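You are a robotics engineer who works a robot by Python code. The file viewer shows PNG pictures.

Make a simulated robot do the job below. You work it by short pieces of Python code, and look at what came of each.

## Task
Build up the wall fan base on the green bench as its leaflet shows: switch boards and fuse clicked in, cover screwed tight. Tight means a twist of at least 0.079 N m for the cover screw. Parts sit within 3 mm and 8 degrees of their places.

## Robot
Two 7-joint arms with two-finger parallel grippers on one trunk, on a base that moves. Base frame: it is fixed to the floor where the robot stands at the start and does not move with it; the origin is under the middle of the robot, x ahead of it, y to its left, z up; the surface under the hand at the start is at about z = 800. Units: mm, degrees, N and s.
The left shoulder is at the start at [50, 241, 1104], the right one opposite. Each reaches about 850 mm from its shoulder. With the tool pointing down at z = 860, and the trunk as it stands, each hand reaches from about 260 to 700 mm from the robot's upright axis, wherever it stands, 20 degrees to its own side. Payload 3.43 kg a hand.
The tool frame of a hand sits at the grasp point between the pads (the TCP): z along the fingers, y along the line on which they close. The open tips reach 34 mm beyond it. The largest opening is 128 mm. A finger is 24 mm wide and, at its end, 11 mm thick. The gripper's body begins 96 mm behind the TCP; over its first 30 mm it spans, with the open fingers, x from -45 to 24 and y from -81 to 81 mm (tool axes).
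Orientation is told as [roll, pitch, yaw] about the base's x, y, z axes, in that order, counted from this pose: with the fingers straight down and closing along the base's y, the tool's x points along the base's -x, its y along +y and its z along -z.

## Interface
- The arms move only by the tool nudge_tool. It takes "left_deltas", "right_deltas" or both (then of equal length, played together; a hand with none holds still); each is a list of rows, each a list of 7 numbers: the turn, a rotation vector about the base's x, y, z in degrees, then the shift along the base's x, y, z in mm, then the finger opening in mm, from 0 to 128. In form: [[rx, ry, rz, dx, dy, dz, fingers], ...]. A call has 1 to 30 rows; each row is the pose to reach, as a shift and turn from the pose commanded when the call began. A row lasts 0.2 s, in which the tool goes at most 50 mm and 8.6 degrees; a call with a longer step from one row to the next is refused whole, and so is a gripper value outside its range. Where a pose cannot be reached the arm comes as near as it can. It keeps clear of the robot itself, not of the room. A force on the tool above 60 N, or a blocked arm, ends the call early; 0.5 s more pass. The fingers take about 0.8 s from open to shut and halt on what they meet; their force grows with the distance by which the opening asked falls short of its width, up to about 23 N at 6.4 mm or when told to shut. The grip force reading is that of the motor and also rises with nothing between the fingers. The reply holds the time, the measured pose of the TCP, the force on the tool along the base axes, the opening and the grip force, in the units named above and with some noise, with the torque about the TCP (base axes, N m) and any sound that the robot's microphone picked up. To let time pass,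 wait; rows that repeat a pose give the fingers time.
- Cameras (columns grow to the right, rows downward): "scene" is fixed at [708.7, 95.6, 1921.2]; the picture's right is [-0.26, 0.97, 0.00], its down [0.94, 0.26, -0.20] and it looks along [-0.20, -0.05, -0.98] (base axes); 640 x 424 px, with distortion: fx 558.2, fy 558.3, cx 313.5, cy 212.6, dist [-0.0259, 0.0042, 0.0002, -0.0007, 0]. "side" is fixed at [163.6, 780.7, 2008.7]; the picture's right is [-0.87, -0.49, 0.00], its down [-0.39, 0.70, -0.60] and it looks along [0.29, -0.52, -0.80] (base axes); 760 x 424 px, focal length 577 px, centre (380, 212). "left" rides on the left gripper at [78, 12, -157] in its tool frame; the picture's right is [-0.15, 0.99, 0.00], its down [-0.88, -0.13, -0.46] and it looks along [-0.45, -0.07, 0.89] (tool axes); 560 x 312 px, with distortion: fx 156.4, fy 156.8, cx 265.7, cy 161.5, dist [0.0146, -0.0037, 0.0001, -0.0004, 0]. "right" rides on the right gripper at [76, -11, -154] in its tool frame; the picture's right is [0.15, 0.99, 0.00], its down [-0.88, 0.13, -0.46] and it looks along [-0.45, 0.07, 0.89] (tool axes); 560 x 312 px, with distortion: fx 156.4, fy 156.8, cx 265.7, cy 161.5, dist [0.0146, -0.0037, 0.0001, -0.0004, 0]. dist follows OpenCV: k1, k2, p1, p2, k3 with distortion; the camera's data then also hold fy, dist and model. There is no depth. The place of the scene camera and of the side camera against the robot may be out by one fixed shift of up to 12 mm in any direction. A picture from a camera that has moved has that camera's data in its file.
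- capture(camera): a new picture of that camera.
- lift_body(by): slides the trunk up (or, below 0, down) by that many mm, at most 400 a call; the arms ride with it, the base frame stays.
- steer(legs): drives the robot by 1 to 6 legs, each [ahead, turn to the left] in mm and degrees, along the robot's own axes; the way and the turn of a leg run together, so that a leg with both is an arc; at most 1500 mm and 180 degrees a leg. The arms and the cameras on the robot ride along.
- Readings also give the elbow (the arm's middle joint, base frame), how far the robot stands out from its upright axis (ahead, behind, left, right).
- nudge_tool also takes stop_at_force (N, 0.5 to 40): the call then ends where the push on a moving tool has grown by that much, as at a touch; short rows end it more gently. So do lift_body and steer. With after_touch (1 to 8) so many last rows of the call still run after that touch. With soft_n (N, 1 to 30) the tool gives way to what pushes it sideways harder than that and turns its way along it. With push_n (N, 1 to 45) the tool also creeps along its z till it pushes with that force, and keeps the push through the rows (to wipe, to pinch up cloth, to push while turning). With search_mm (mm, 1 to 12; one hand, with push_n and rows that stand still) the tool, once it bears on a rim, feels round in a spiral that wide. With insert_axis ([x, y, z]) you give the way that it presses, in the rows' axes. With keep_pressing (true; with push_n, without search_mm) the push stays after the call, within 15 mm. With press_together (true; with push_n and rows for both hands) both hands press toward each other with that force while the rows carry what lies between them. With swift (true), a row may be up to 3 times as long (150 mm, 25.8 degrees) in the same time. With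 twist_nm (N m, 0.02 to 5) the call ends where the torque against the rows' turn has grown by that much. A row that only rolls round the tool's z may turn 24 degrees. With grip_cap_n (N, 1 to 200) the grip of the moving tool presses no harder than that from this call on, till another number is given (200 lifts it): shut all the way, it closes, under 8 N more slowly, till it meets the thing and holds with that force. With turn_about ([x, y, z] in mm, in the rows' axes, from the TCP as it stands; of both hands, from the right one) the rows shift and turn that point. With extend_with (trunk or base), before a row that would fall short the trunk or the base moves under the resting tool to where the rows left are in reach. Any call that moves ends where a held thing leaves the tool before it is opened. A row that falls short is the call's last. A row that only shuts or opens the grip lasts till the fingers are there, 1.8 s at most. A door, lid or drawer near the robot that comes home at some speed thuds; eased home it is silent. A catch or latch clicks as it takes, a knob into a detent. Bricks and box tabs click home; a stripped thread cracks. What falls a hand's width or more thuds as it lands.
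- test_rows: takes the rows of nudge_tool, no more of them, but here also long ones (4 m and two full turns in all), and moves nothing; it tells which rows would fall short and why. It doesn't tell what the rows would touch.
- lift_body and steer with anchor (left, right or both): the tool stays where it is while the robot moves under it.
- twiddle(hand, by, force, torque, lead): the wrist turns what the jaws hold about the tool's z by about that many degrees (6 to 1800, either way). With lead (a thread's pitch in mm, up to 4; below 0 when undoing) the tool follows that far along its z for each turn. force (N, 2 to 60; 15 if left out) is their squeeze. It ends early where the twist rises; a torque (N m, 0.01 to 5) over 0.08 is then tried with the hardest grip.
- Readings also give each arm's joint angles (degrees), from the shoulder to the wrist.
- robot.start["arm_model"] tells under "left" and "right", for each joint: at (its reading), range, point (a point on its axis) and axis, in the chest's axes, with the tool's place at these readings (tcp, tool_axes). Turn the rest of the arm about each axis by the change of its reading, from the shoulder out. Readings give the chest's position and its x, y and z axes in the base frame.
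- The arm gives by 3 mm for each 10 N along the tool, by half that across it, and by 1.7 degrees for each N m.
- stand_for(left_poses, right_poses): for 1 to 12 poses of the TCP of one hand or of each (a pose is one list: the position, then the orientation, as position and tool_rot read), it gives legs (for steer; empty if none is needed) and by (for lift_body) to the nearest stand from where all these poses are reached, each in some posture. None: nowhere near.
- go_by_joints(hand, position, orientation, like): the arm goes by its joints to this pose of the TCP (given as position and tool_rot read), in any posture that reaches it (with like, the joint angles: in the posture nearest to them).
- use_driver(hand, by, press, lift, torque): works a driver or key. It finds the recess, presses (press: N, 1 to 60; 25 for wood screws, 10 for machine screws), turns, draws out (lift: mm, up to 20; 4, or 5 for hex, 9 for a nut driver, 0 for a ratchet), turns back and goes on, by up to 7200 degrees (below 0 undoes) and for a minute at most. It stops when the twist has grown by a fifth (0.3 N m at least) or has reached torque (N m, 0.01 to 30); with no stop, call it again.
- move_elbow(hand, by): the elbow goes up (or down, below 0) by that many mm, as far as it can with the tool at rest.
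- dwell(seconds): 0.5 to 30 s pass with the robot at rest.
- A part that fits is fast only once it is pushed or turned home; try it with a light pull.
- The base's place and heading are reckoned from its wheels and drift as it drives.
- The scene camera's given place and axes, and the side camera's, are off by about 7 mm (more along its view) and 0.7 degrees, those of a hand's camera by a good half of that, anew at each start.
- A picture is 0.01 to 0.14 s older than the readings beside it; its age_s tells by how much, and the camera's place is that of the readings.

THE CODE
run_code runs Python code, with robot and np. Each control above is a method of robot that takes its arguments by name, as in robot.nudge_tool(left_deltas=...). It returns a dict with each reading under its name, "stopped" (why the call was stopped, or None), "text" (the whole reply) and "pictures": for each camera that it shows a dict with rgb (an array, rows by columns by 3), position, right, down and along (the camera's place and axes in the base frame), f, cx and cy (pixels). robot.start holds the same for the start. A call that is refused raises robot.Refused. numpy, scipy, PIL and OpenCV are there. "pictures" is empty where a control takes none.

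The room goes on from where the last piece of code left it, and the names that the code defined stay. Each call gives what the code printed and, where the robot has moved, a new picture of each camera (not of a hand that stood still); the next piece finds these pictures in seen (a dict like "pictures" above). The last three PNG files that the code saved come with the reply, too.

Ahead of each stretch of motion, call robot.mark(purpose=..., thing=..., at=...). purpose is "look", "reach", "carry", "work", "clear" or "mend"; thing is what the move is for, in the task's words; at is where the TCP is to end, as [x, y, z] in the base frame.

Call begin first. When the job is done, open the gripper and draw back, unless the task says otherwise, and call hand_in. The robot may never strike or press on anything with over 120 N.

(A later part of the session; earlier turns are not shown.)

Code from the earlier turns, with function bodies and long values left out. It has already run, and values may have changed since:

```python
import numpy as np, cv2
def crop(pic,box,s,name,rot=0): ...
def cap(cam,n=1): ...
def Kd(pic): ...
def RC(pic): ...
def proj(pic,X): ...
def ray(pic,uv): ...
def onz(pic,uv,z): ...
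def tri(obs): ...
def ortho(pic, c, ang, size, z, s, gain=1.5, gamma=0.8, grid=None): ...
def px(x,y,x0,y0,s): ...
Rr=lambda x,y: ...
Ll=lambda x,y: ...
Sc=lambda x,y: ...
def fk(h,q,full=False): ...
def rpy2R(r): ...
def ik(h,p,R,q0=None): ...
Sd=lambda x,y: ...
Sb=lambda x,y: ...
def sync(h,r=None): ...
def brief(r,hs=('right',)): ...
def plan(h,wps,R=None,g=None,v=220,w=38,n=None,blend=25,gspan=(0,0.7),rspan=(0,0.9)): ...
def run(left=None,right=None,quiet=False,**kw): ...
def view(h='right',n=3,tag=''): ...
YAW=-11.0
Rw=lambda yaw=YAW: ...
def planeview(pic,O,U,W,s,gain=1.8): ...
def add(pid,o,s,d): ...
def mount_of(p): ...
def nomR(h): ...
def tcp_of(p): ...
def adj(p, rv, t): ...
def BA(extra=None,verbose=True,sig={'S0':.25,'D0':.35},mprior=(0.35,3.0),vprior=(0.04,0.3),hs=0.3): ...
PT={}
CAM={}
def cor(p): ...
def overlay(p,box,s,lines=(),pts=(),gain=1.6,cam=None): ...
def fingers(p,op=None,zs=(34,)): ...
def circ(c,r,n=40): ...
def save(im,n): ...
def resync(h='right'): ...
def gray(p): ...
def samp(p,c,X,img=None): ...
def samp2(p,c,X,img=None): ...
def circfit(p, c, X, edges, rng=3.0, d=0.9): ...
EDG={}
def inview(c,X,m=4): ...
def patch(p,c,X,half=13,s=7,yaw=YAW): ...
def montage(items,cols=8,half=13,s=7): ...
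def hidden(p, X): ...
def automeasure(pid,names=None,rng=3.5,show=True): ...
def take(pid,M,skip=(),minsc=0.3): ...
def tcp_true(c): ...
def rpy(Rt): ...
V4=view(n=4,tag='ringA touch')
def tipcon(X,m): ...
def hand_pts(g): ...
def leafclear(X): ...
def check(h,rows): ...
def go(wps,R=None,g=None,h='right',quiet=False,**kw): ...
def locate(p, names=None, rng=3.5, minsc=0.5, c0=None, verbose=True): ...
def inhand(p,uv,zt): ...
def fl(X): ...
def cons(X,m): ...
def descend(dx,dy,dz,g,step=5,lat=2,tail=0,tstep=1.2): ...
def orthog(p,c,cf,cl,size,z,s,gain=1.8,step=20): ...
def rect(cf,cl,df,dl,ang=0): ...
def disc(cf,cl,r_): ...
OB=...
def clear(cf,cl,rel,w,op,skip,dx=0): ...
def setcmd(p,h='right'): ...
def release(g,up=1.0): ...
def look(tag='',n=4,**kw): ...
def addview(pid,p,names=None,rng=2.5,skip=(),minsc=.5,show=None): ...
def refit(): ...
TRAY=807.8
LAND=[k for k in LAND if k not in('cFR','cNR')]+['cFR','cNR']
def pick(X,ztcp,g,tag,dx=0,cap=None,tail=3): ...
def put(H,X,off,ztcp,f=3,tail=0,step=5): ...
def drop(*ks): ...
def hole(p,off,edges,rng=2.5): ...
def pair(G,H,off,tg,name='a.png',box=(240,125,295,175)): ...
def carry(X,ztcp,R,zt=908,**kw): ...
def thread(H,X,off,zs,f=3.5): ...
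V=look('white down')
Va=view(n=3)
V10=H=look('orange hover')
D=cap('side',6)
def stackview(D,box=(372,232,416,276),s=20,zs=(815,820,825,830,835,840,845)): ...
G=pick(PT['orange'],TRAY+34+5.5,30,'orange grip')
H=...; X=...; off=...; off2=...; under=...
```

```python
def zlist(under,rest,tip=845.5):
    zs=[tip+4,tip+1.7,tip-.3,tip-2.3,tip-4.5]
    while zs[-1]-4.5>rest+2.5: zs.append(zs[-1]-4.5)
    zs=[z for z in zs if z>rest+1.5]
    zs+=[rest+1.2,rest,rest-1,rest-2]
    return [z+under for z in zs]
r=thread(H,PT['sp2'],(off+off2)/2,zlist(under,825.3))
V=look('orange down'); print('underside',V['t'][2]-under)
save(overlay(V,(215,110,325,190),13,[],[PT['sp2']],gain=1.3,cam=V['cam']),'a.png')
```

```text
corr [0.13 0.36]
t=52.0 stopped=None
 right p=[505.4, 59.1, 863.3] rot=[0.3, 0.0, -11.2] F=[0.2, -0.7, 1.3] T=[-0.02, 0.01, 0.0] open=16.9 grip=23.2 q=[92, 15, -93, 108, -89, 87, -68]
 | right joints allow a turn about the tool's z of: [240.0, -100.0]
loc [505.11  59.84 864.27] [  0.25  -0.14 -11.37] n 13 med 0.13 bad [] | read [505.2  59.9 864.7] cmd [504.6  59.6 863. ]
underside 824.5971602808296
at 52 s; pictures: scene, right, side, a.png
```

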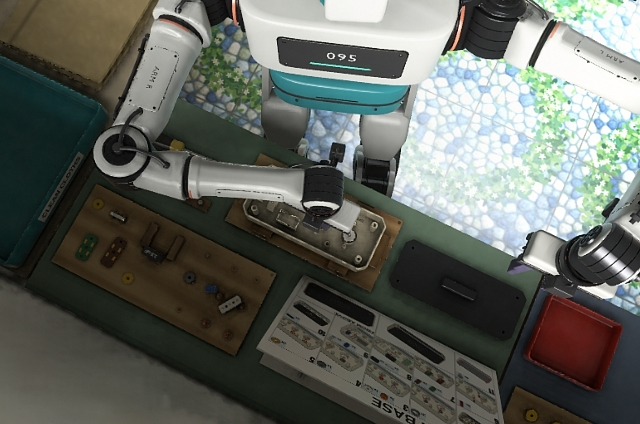

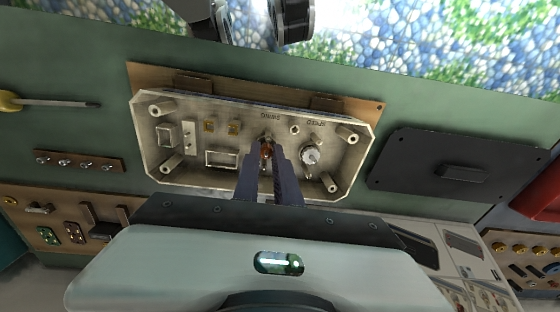

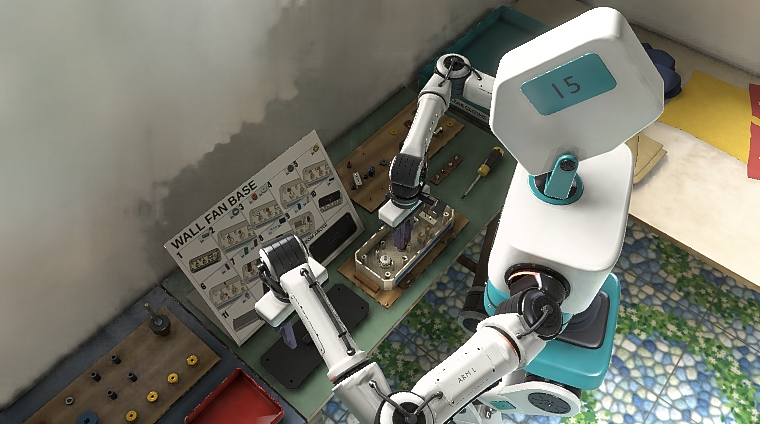

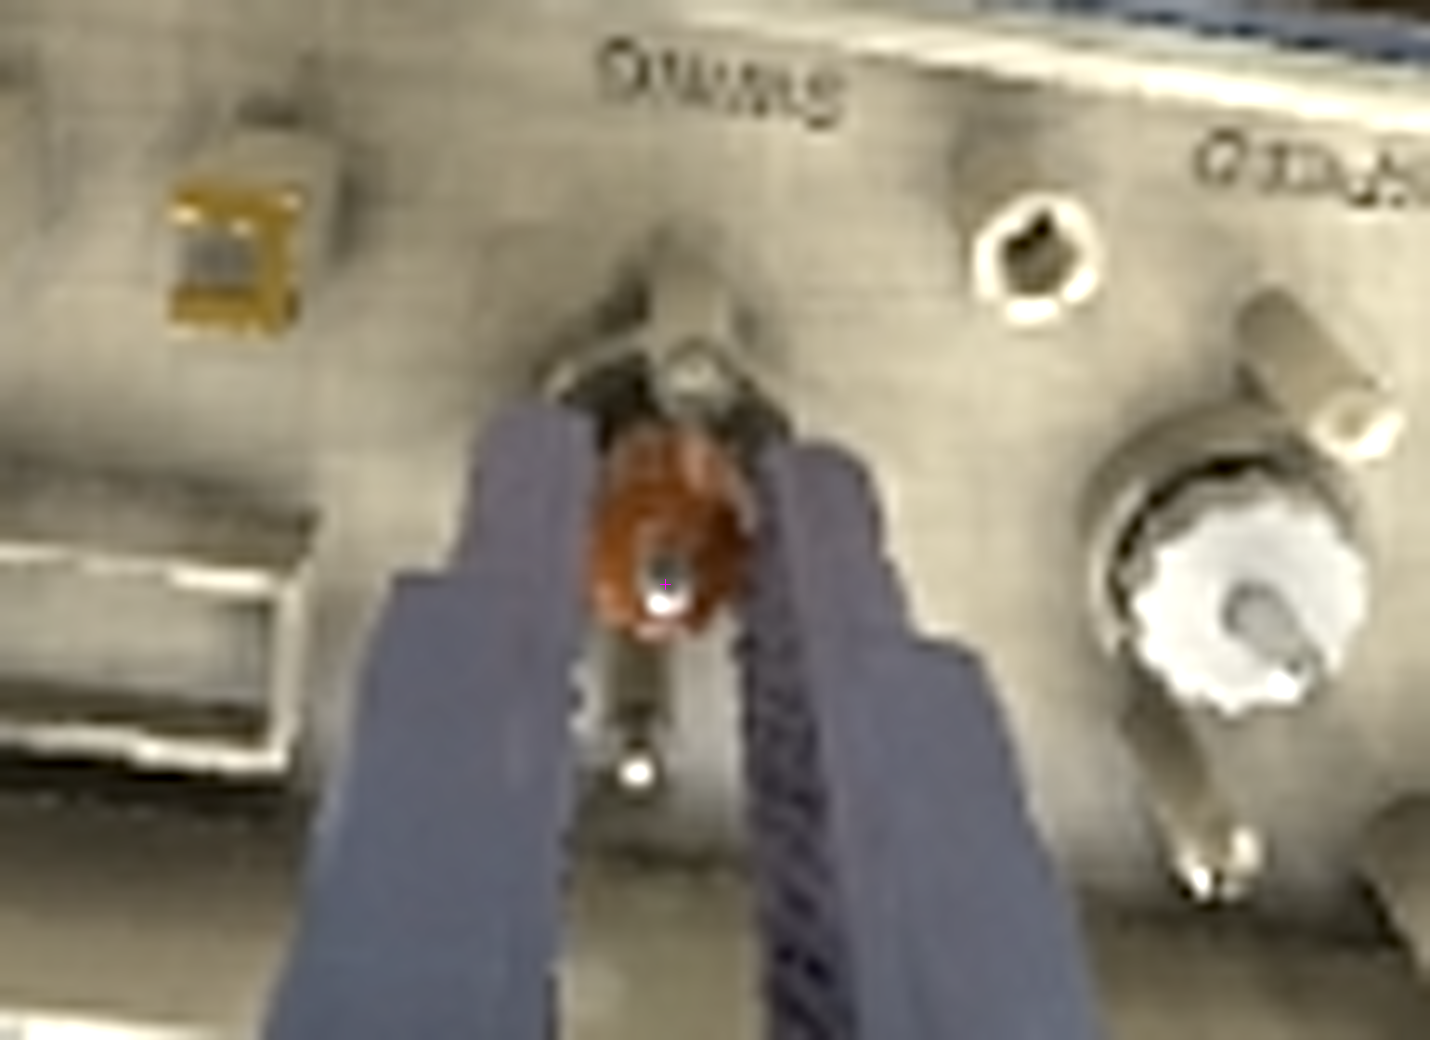

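```python
pg=tri([(V10['cam'],px(757,137,200,100,11)),(V4['cam'],px(1036,772,10,10,5.5))]); print(fl(pg[0]),pg[1])
for k in('ringB','white','orange'): OB.pop(k,None)
OB['peg4']=disc(*fl(onz(V10['cam'],px(757,137,200,100,11),813.5))[:2],2.3); c=fl(PT['gray'])
print(OB['peg4'].mean(0),[(a,clear(c[0],c[1],a,18,28,['gray'])) for a in(-100,-90,-80,40,48)])
robot.mark(purpose='clear',thing='orange gear',at=[505,60,905])
release(27,up=0.5)
X=PT['gray']
robot.mark(purpose='reach',thing='grey gear',at=[X[0],X[1],844])
carry(X,864,Rw(YAW+46),g=28)
V11=H=look('gray hover')
addview('V11',V11,LAND+['s1','s2','s3','s4'])
save(overlay(H,(200,100,330,190),11,fingers(H),[X],cam=H['cam']),'a.png')
save(overlay(H,(390,80,560,260),8,[],[],cam=H['cam'],gain=1.1),'b.png')
```

```text
[704.36979265 -17.25432023 809.66878758] [array([-0., -0.]), array([0., 0.])]
[703.74287708 -17.41954532] [(-100, (np.float64(2.4), 'peg4')), (-90, (np.float64(0.3), 'peg4')), (-80, (np.float64(-1.5), 'peg4')), (40, (np.float64(2.2), 'peg4')), (48, (np.float64(3.9), 'peg4'))]
rows 14 leaflet clearance 56.7
t=56.3 stopped=None
 right p=[678.7, -163.4, 861.9] rot=[-0.1, 0.1, 34.8] F=[-0.2, 0.5, -0.4] T=[0.01, -0.02, 0.0] open=26.7 grip=0.1 q=[89, 46, -90, 93, -91, 90, -160]
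 | right joints allow a turn about the tool's z of: [330.0, -10.0]
loc [ 678.9  -161.41  863.24] [-2.000e-02 -6.000e-02  3.475e+01] n 10 med 0.21 bad ['bNR', 'gray'] | read [ 677.9 -162.7  863.1] cmd [ 679.1 -161.2  864. ]
at 56 s; pictures: scene, right, side, a.png, b.png
```

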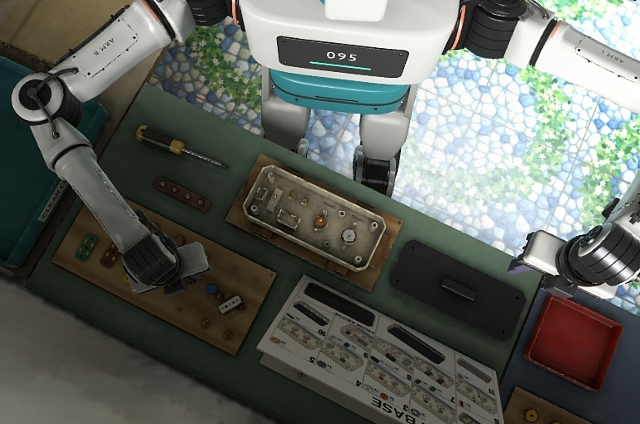

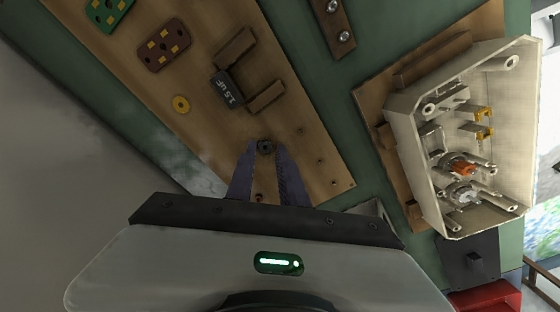

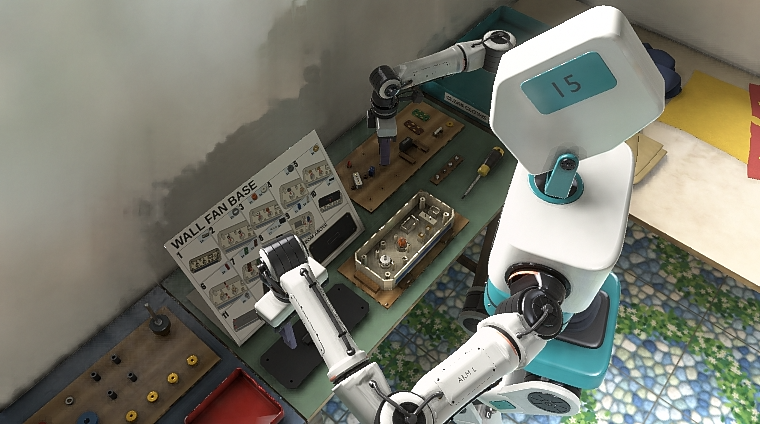

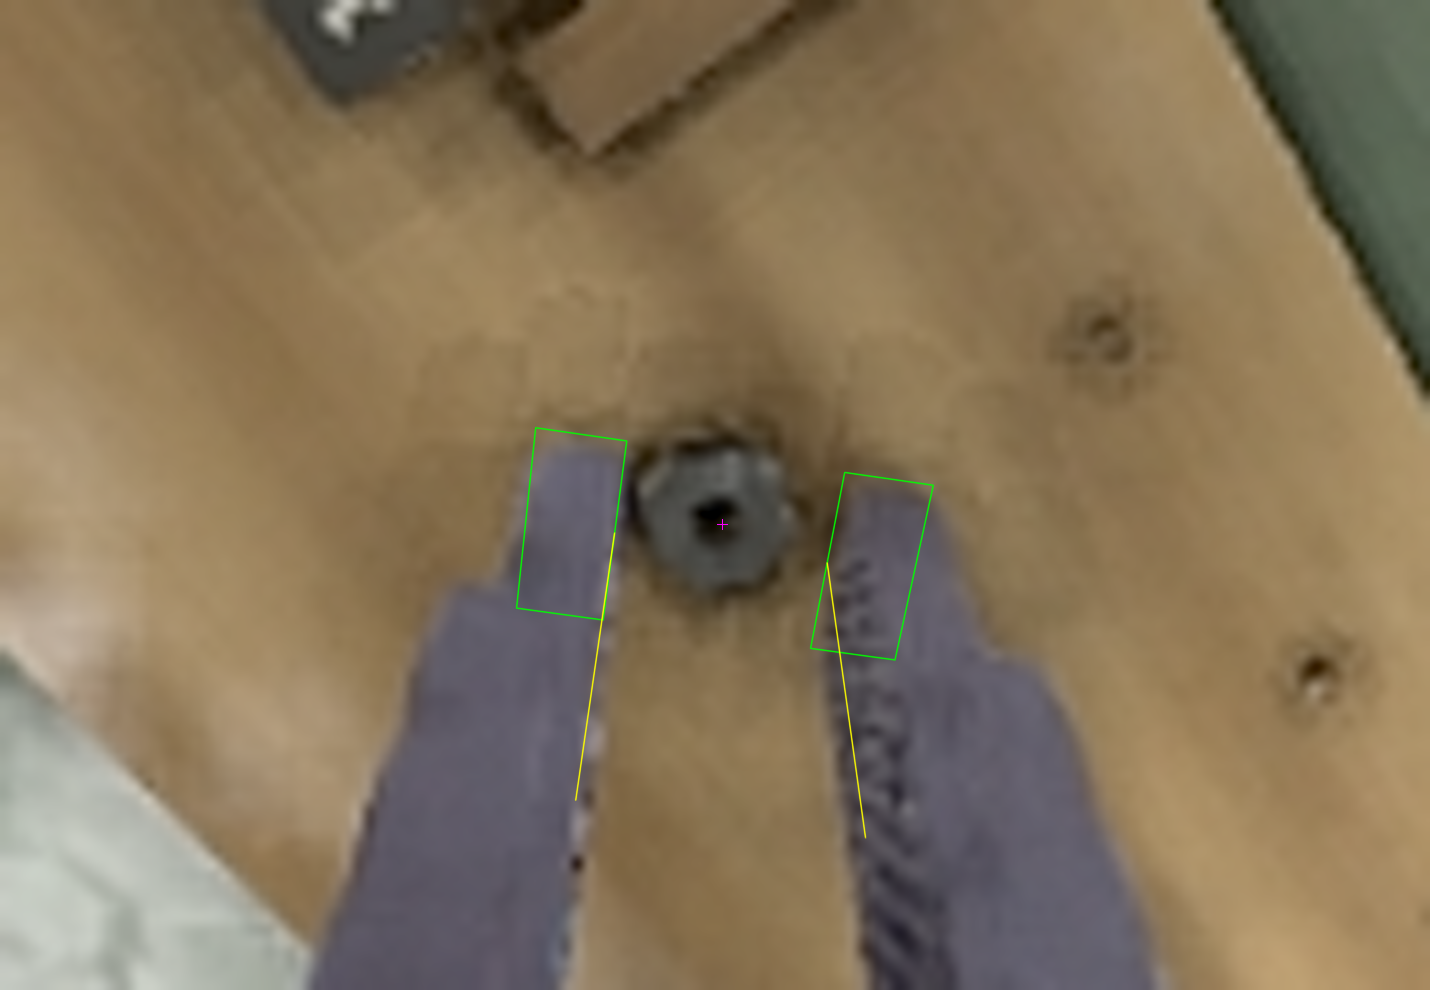

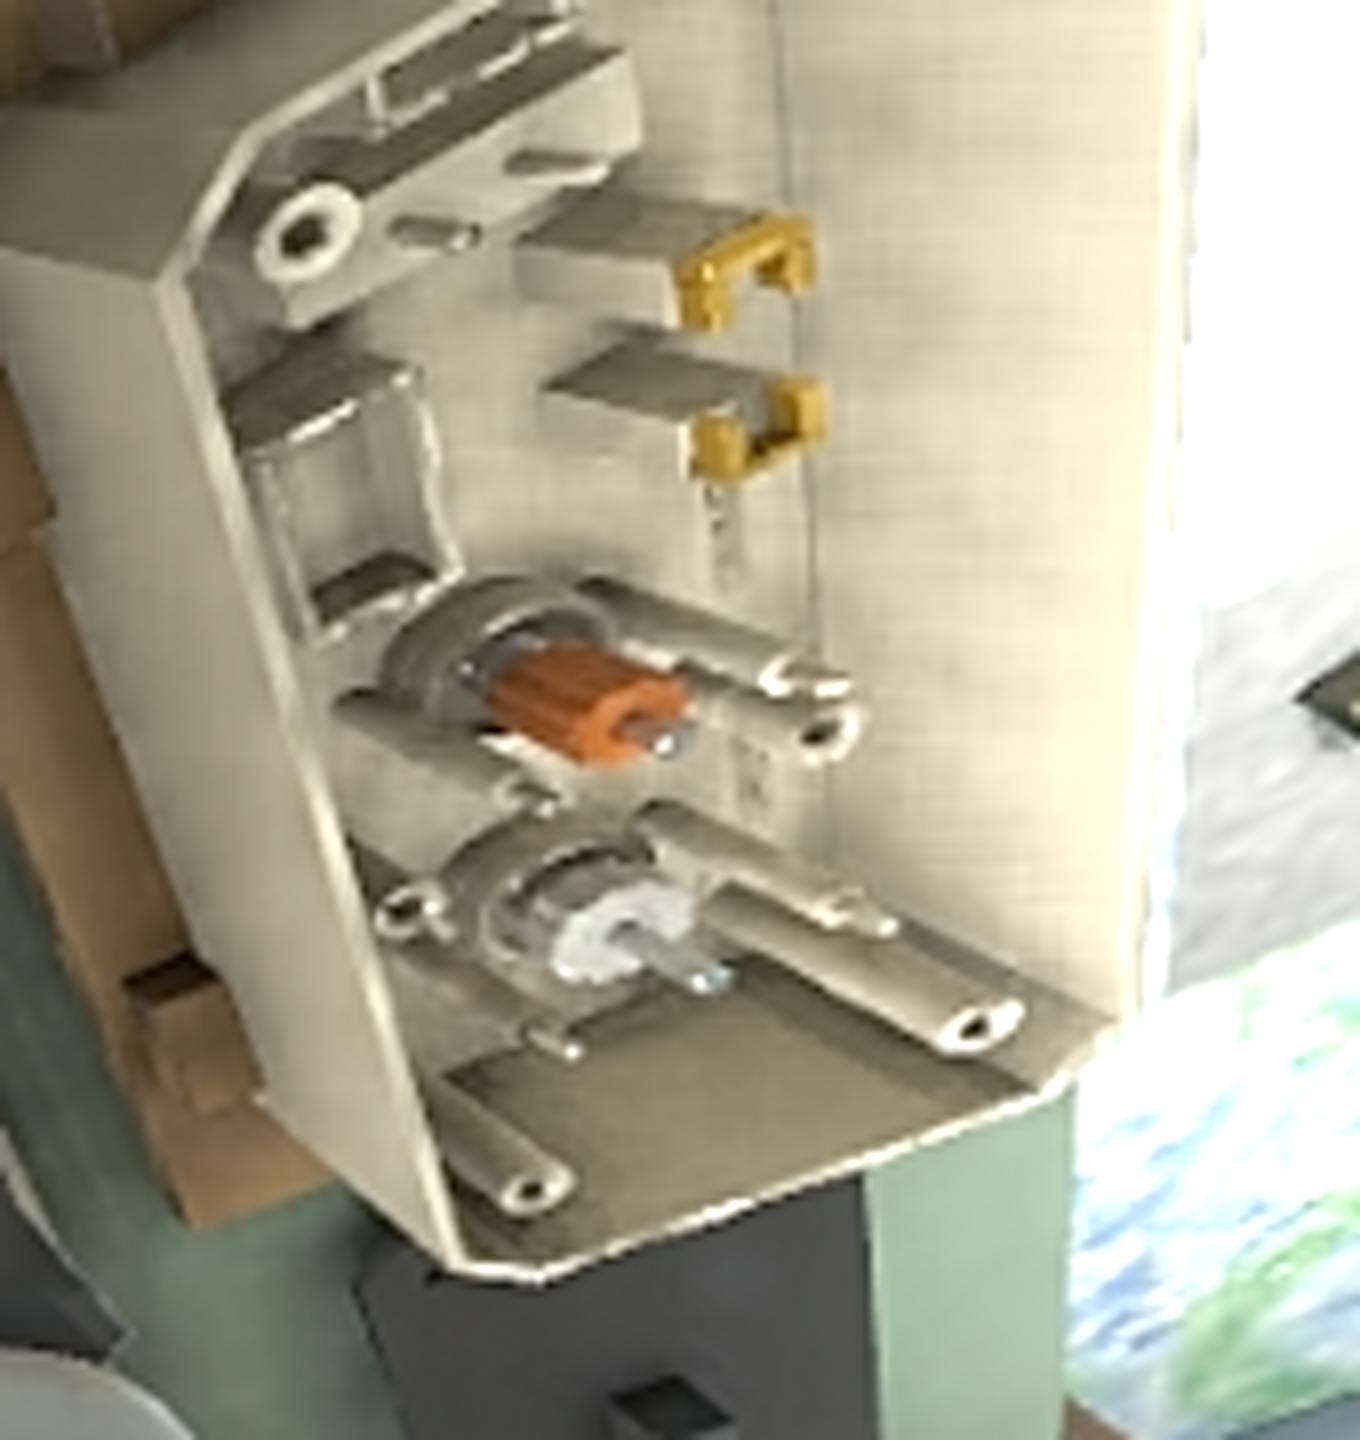

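```python
add('V11',(390,80),8,dict(p2N=(840,685),p1N=(885,924),p1F=(572,1048),p2F=(556,800),s2N=(790,675),s2F=(522,790),s1N=(838,910),pinF=(468,236),pinN=(595,170),sp1=(712,977),sp2=(668,740)))
refit()
for k in('bFR','bFL','bNL','bNR','sp1','sp2','hF','hN','p1N','p1F','p2N','p2F','s1N','s2N','s2F','pinN','pinF','gray','brass1','brass2','brown','green','termN','termF','led1','led2','s1','s2','s3','s4','cFR','trayNL'): print(k,fl(PT[k]).round(1),end='; ')
setcmd(V11); print(V11['t'])
```

```text
mount [  0.02   0.32   0.07  -1.23  -1.64 -11.32] sd [0.06 0.06 0.09 0.35 0.43 0.73]
D0 [ 0.11  0.08 -0.22 -2.65 -6.66  2.4 ] rms 0.27 [('led2', [-0.4, 0.9])]
R1 [ 0.01 -0.04  0.01 -0.06 -0.03  0.39] rms 0.25 [('pinN', [0.2, 0.7])]
S0 [ -0.88   0.32  -0.03   0.78 -12.54  -5.77] rms 0.23 []
V10 [-0.    0.05  0.03  0.48  0.26  0.68] rms 0.17 []
V11 [-0.01 -0.03 -0.03  0.32  1.07  0.23] rms 0.27 [('sp2', [1.0, 0.2]), ('s1N', [0.7, -0.3])]
V2 [ 0.01  0.04  0.01  0.42 -0.08  0.45] rms 0.25 [('capFR', [0.3, -0.8])]
V3 [-0.04  0.   -0.07  0.01 -0.4  -0.32] rms 0.21 [('cup2', [-0.2, 1.3])]
V4 [ 0.01  0.   -0.02 -0.74 -0.56  0.  ] rms 0.14 []
V5 [ 0.02 -0.01  0.04  0.07 -1.08 -0.84] rms 0.11 []
V6 [-0.04  0.06 -0.05  0.28  0.92 -0.31] rms 0.28 [('sp2', [-0.1, -1.1]), ('padFR', [0.9, 0.1])]
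V7 [ 0.02 -0.02  0.09  0.06  0.33 -0.74] rms 0.1 []
V8 [ 0.02 -0.01 -0.03 -0.1   0.11 -0.68] rms 0.16 []
V9 [-0.01 -0.03  0.03 -0.34 -0.11  0.59] rms 0.14 []
sec 19
bFR [520.8  28.2 849.2]; bFL [520.7 255.6 849.1]; bNL [447.1 255.9 849.2]; bNR [447.1  28.1 849.2]; sp1 [483.4 219.4 845.3]; sp2 [483.8 155.8 845.2]; hF [517.8 187.9 832. ]; hN [450.4 187.7 832. ]; p1N [459.  219.3 847.5]; p1F [509.3 217.2 849. ]; p2N [464.  155.1 848.2]; p2F [503.1 156.  846.7]; s1N [459.2 219.6 842.2]; s2N [464.4 155.7 842.7]; s2F [503.8 155.8 842.1]; pinN [475.5  51.8 835.4]; pinF [491.9  51.7 835.5]; gray [697.6 -29.2 815.9]; brass1 [ 753.4 -139.6  810.5]; brass2 [ 649.  -270.5  810.5]; brown [ 720.8 -191.2  811.6]; green [ 736.6 -245.3  811.2]; termN [701.9  72.7 821.6]; termF [715.2  64.1 821.6]; led1 [763.8  91.6 824. ]; led2 [763.9  42.4 824. ]; s1 [553.6 -82.8 813.8]; s2 [ 553.6 -112.5  813.8]; s3 [ 553.4 -142.3  813.8]; s4 [ 553.4 -172.6  813.8]; cFR [521.  346.  813.9]; trayNL [620.3 114.6 807.5]; [ 678.50961639 -161.76066624  863.37706089]
at 56 s; pictures: none, as the robot has not moved
```

```python
drop('gray')
G=pick(PT['gray'],TRAY+34+2.5,28,'gray grip')
if G is not None and 15<G['open']<23:
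    off=hole(G,G['off'],[(2.8,1)]); X=PT['sp1']-Rw()@off; under=G['t'][2]-TRAY; print('under',under)
    robot.mark(purpose='carry',thing='grey gear',at=[X[0],X[1],831.5+under])
    carry(X,845.5+under+7,Rw(),zt=910)
    H=look('gray over sp1'); off2=hole(H,off,[(2.8,1)],1.5)
    pair(G,H,off,[PT['sp1']])
    print('to go',(PT['sp1']-H['t']-H['R']@off).round(2))
```

```text
t=58.8 stopped=None
 right p=[680.5, -163.4, 843.5] rot=[-0.2, 0.0, 34.8] F=[-0.2, -0.1, -0.4] T=[0.01, -0.01, 0.03] open=19.9 grip=22.9 q=[88, 46, -92, 92, -91, 87, -160]
 | left_mean force: [0.26, -0.21, 0.1] | right_mean force: [0.1, 0.19, -0.04] | right joints allow a turn about the tool's z of: [330.0, -10.0]
loc [ 680.04 -161.5   844.76] [-0.04 -0.1  34.71] n 11 med 0.12 bad ['bFL', 'cFR'] | read [ 680.1 -161.6  843.7] cmd [ 679.2 -161.8  844.3]
part in tool [ 0.88  0.22 28.91]
hole in tool [ 0.77  0.46 28.91] score 0.72
under 36.96390859402118
rows 14 leaflet clearance 41.7
t=62.0 stopped=None
 right p=[515.9, 122.1, 888.5] rot=[0.3, 0.0, -11.1] F=[0.5, -0.1, 0.1] T=[0.0, 0.0, -0.01] open=19.9 grip=23.1 q=[95, 4, -91, 94, -85, 88, -71]
 | right joints allow a turn about the tool's z of: [240.0, -100.0]
loc [516.92 122.84 888.61] [ 2.900e-01  1.000e-02 -1.116e+01] n 10 med 0.09 bad [] | read [517.3 122.1 888.7] cmd [517.1 122.6 889.5]
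hole in tool [-1.07  0.8  28.91] score 0.79
to go [  0.15  -0.42 -14.36]
at 62 s; pictures: scene, right, side, a.png
```

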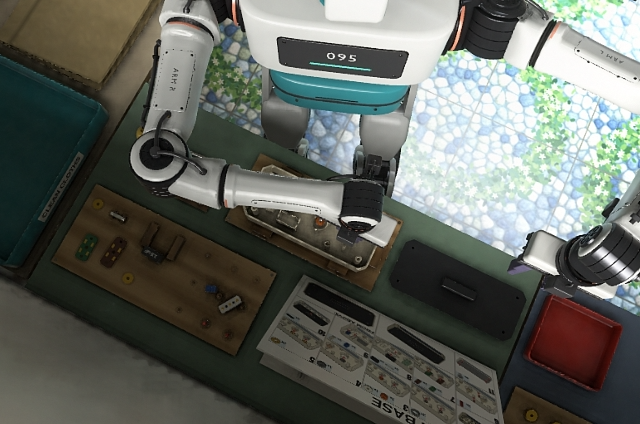

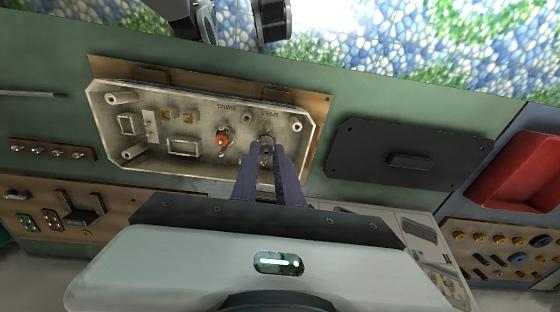

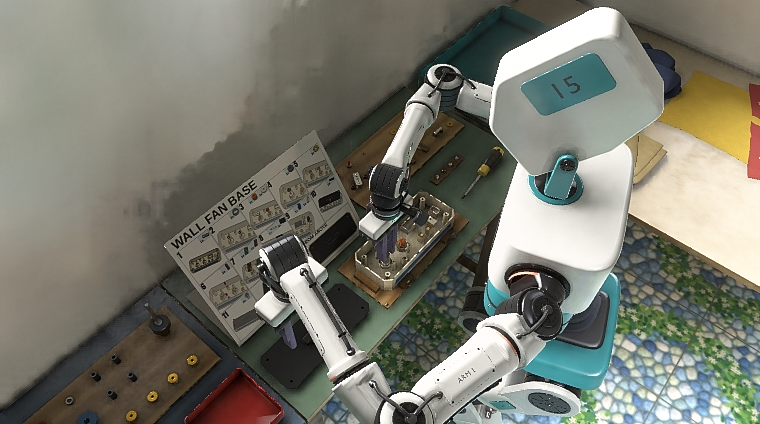

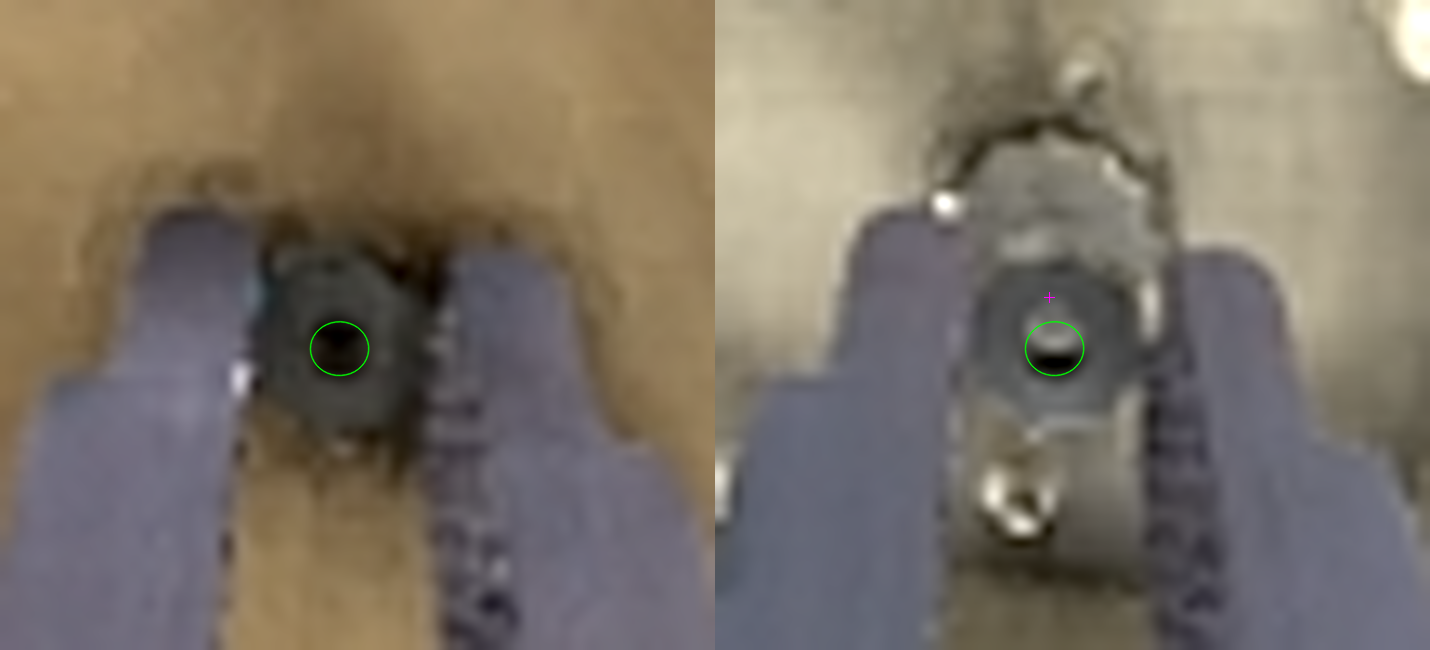

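```python
H2=view(n=12); H2.update(cam=H['cam'],t=H['t'],R=H['R'])
def zoom(p,box,s,lines=(),pts=(),lo=None,hi=None,cam=None):
    a=p['rgbf'][box[1]:box[3],box[0]:box[2]]; lo=np.percentile(a,1) if lo is None else lo; hi=np.percentile(a,97) if hi is None else hi
    q=dict(p); q['rgbf']=np.clip((p['rgbf']-lo)/(hi-lo)*255,0,255)
    return overlay(q,box,s,lines,pts,gain=1,cam=cam or p.get('cam'))
bx=(252,137,280,165)
save(np.hstack([zoom(G,bx,26),zoom(H2,bx,26)]),'a.png')
D=cap('side',8); save(zoom(D,(365,225,410,275),20,cam=CAM['D0']),'b.png')
Lc=cap('left',6); Lc['cam']=Lc; u=proj(Lc,H['t']+[0,0,-34]).astype(int); print(u)
save(zoom(Lc,(u[0]-30,u[1]-30,u[0]+30,u[1]+30),14),'c.png')
```

```text
[137 162]
at 62 s; pictures: a.png, b.png, c.png
```

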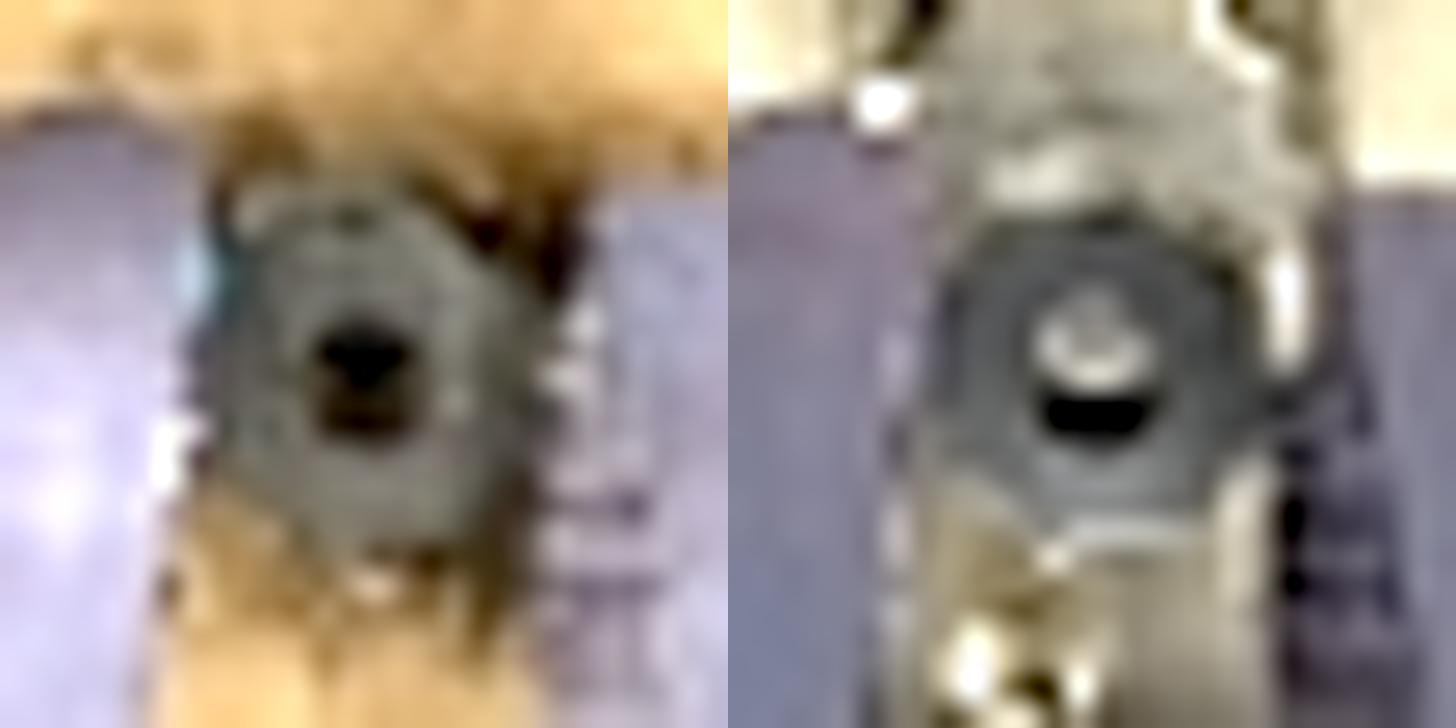

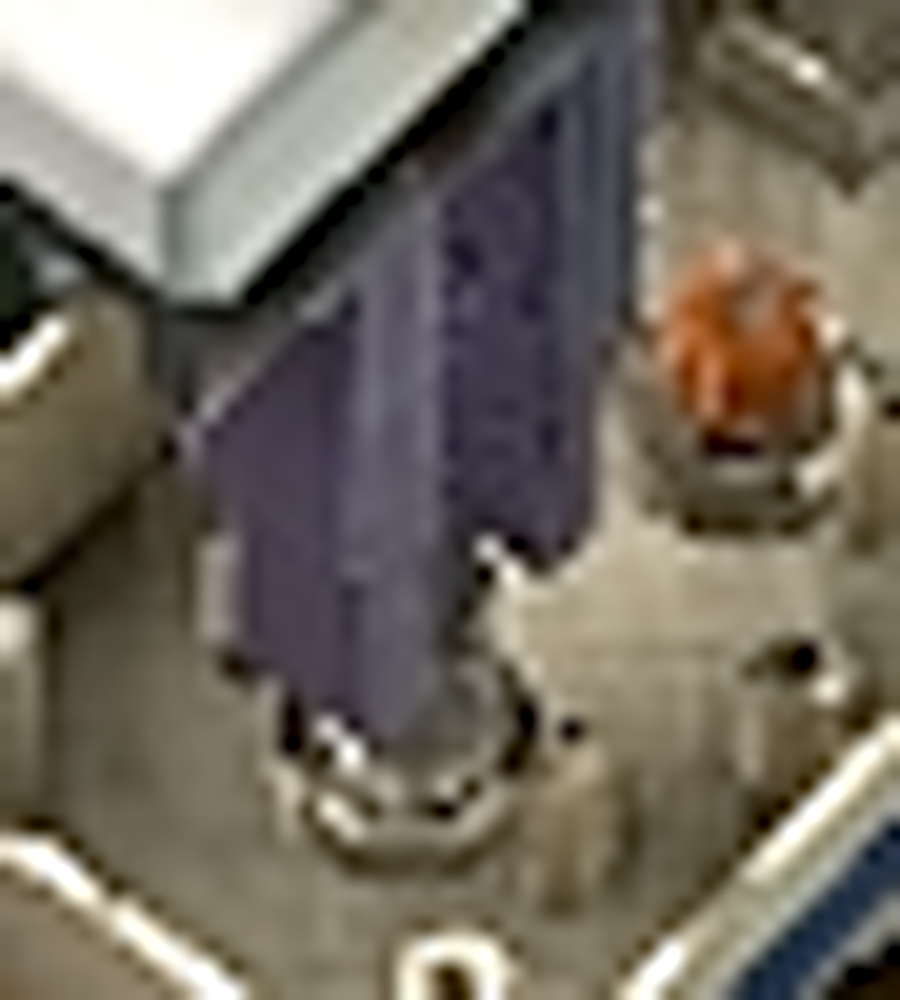

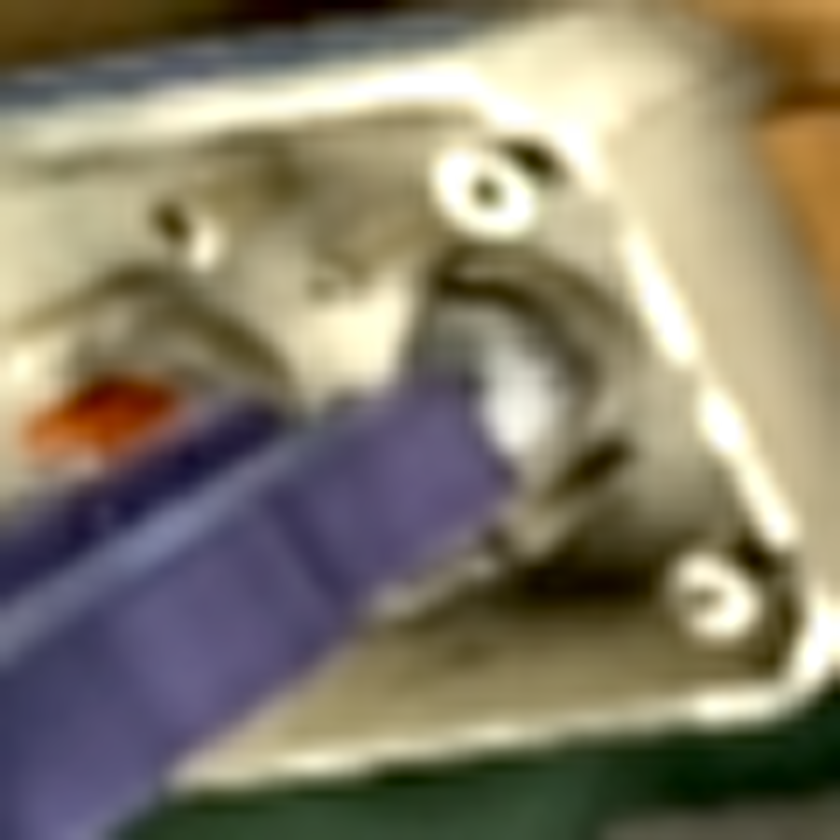

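```python
r=thread(H,PT['sp1'],off,zlist(under,831.3))
V=look('gray down'); print('underside',V['t'][2]-under)
save(overlay(V,(215,110,325,190),13,[],[PT['sp1']],gain=1.3,cam=V['cam']),'a.png')
```

```text
corr [ 0.15 -0.42]
t=64.9 stopped=stopped in row 10 (right hand): the force on the tool changed by as much as was asked; the commanded pose now lies on the row's line, as far along as the tool got
 right p=[518.1, 121.4, 866.6] rot=[0.2, 0.0, -11.1] F=[-1.4, -0.3, 0.6] T=[0.0, 0.02, 0.01] open=19.9 grip=23.0 q=[93, 4, -93, 94, -87, 87, -71]
 | right joints allow a turn about the tool's z of: [240.0, -100.0] | stopped in row 10 (right hand): the force on the tool changed by as much as was asked; the commanded pose now lies on the row's line, as far along as the tool got
loc [518.03 122.06 868.44] [  0.22  -0.   -11.18] n 12 med 0.05 bad ['hN'] | read [517.3 121.7 869.2] cmd [518.1 121.4 866.6]
underside 831.4744463929017
at 65 s; pictures: scene, right, side, a.png
```

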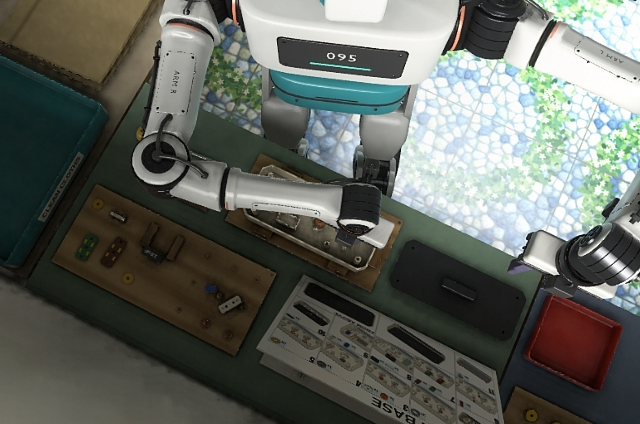

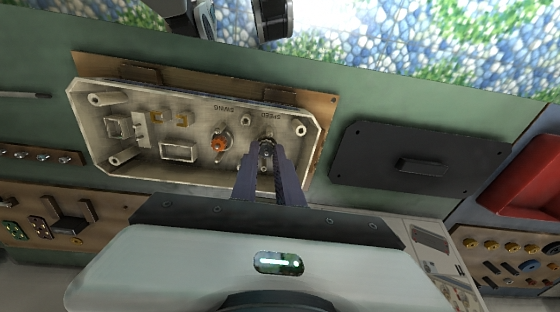

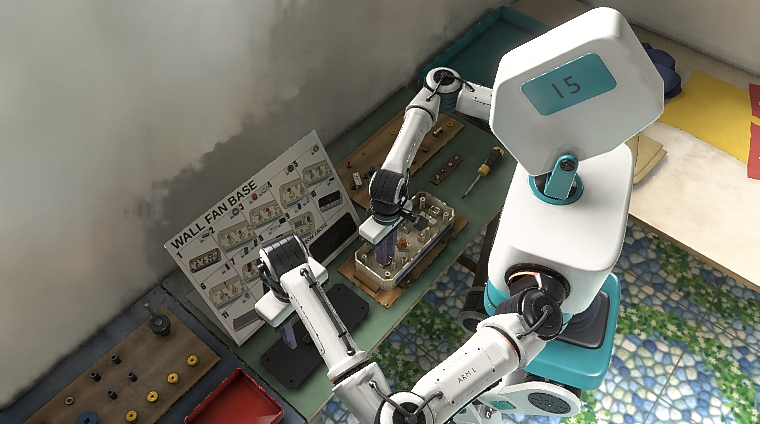

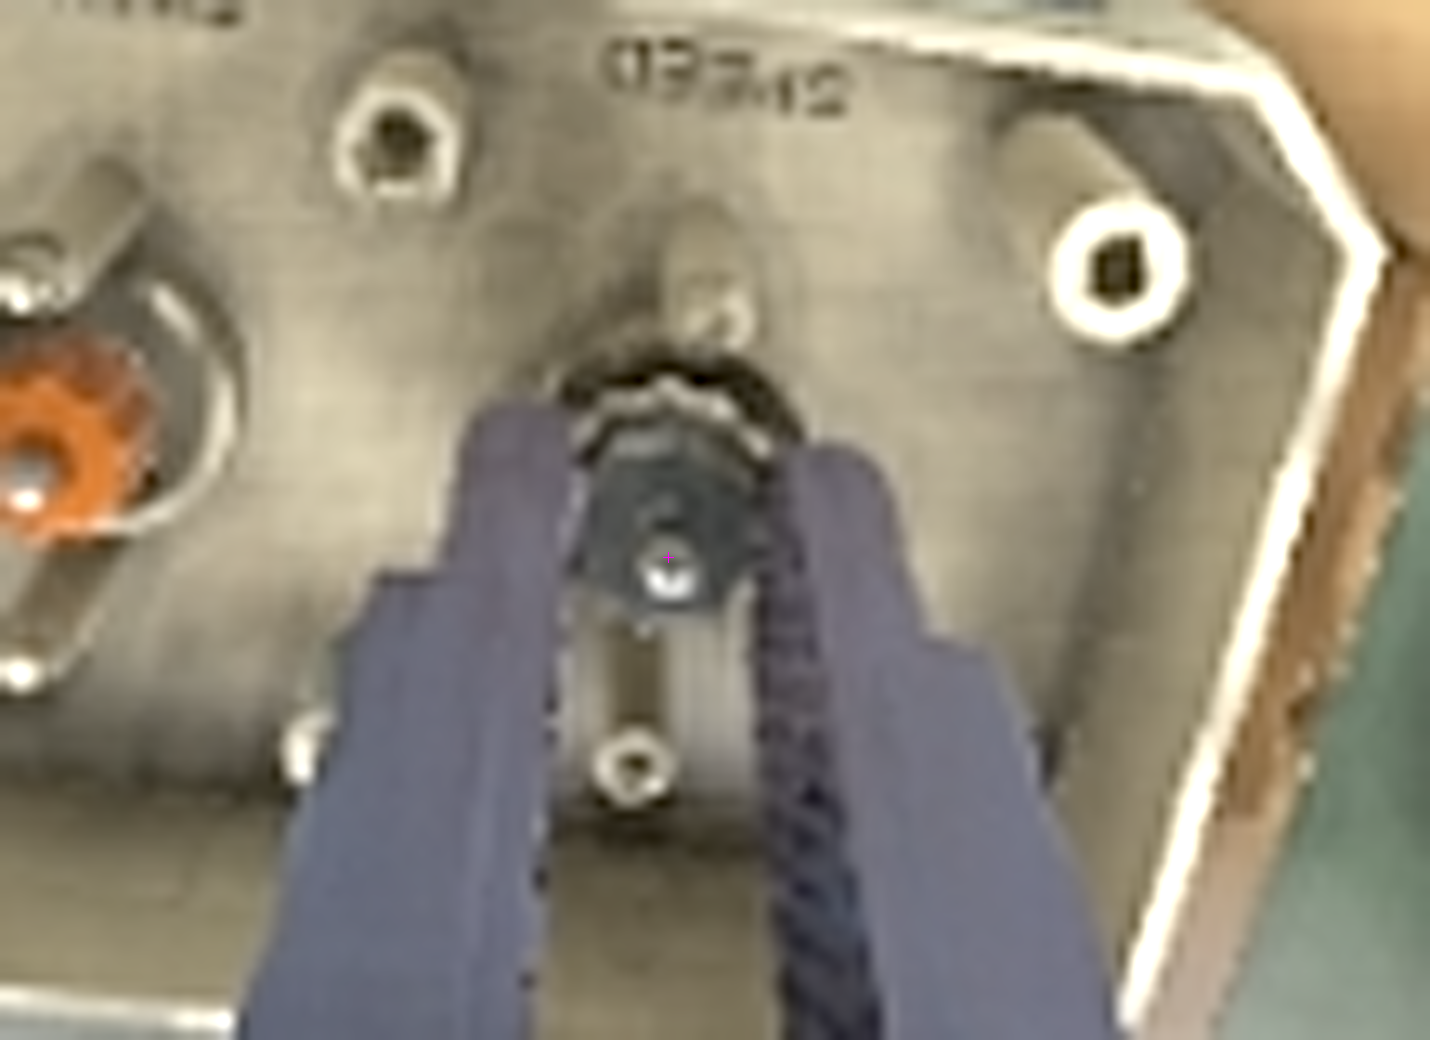

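```python
robot.mark(purpose='clear',thing='grey gear',at=[517,122,905])
release(29,up=0.5)
X=PT['brass1']
robot.mark(purpose='reach',thing='first brass disc',at=[X[0],X[1],842])
carry(X,858,Rw(),g=32)
V12=H=look('brass1 hover')
EDG['brass1']=EDG['brass2']=[(2.9,1),(10.8,-1)]
addview('V12',V12,LAND+['s1','s2','s3','s4','trayFR'],minsc=.35,show='b.png')
save(overlay(H,(130,40,330,190),7,fingers(H),[X],cam=H['cam']),'a.png')
```

```text
rows 17 leaflet clearance 50.2
t=70.0 stopped=None
 right p=[713.2, -282.9, 857.5] rot=[0.1, 0.1, -10.9] F=[-0.5, -0.7, -0.2] T=[-0.04, 0.0, 0.02] open=31.5 grip=0.1 q=[90, 56, -92, 83, -90, 88, -134]
 | right joints allow a turn about the tool's z of: [300.0, -30.0]
loc [ 711.13 -281.43  857.72] [  0.03   0.03 -10.97] n 9 med 0.07 bad [] | read [ 711.8 -281.8  857.4] cmd [ 713.  -280.8  858. ]
at 70 s; pictures: scene, right, side, b.png, a.png
```

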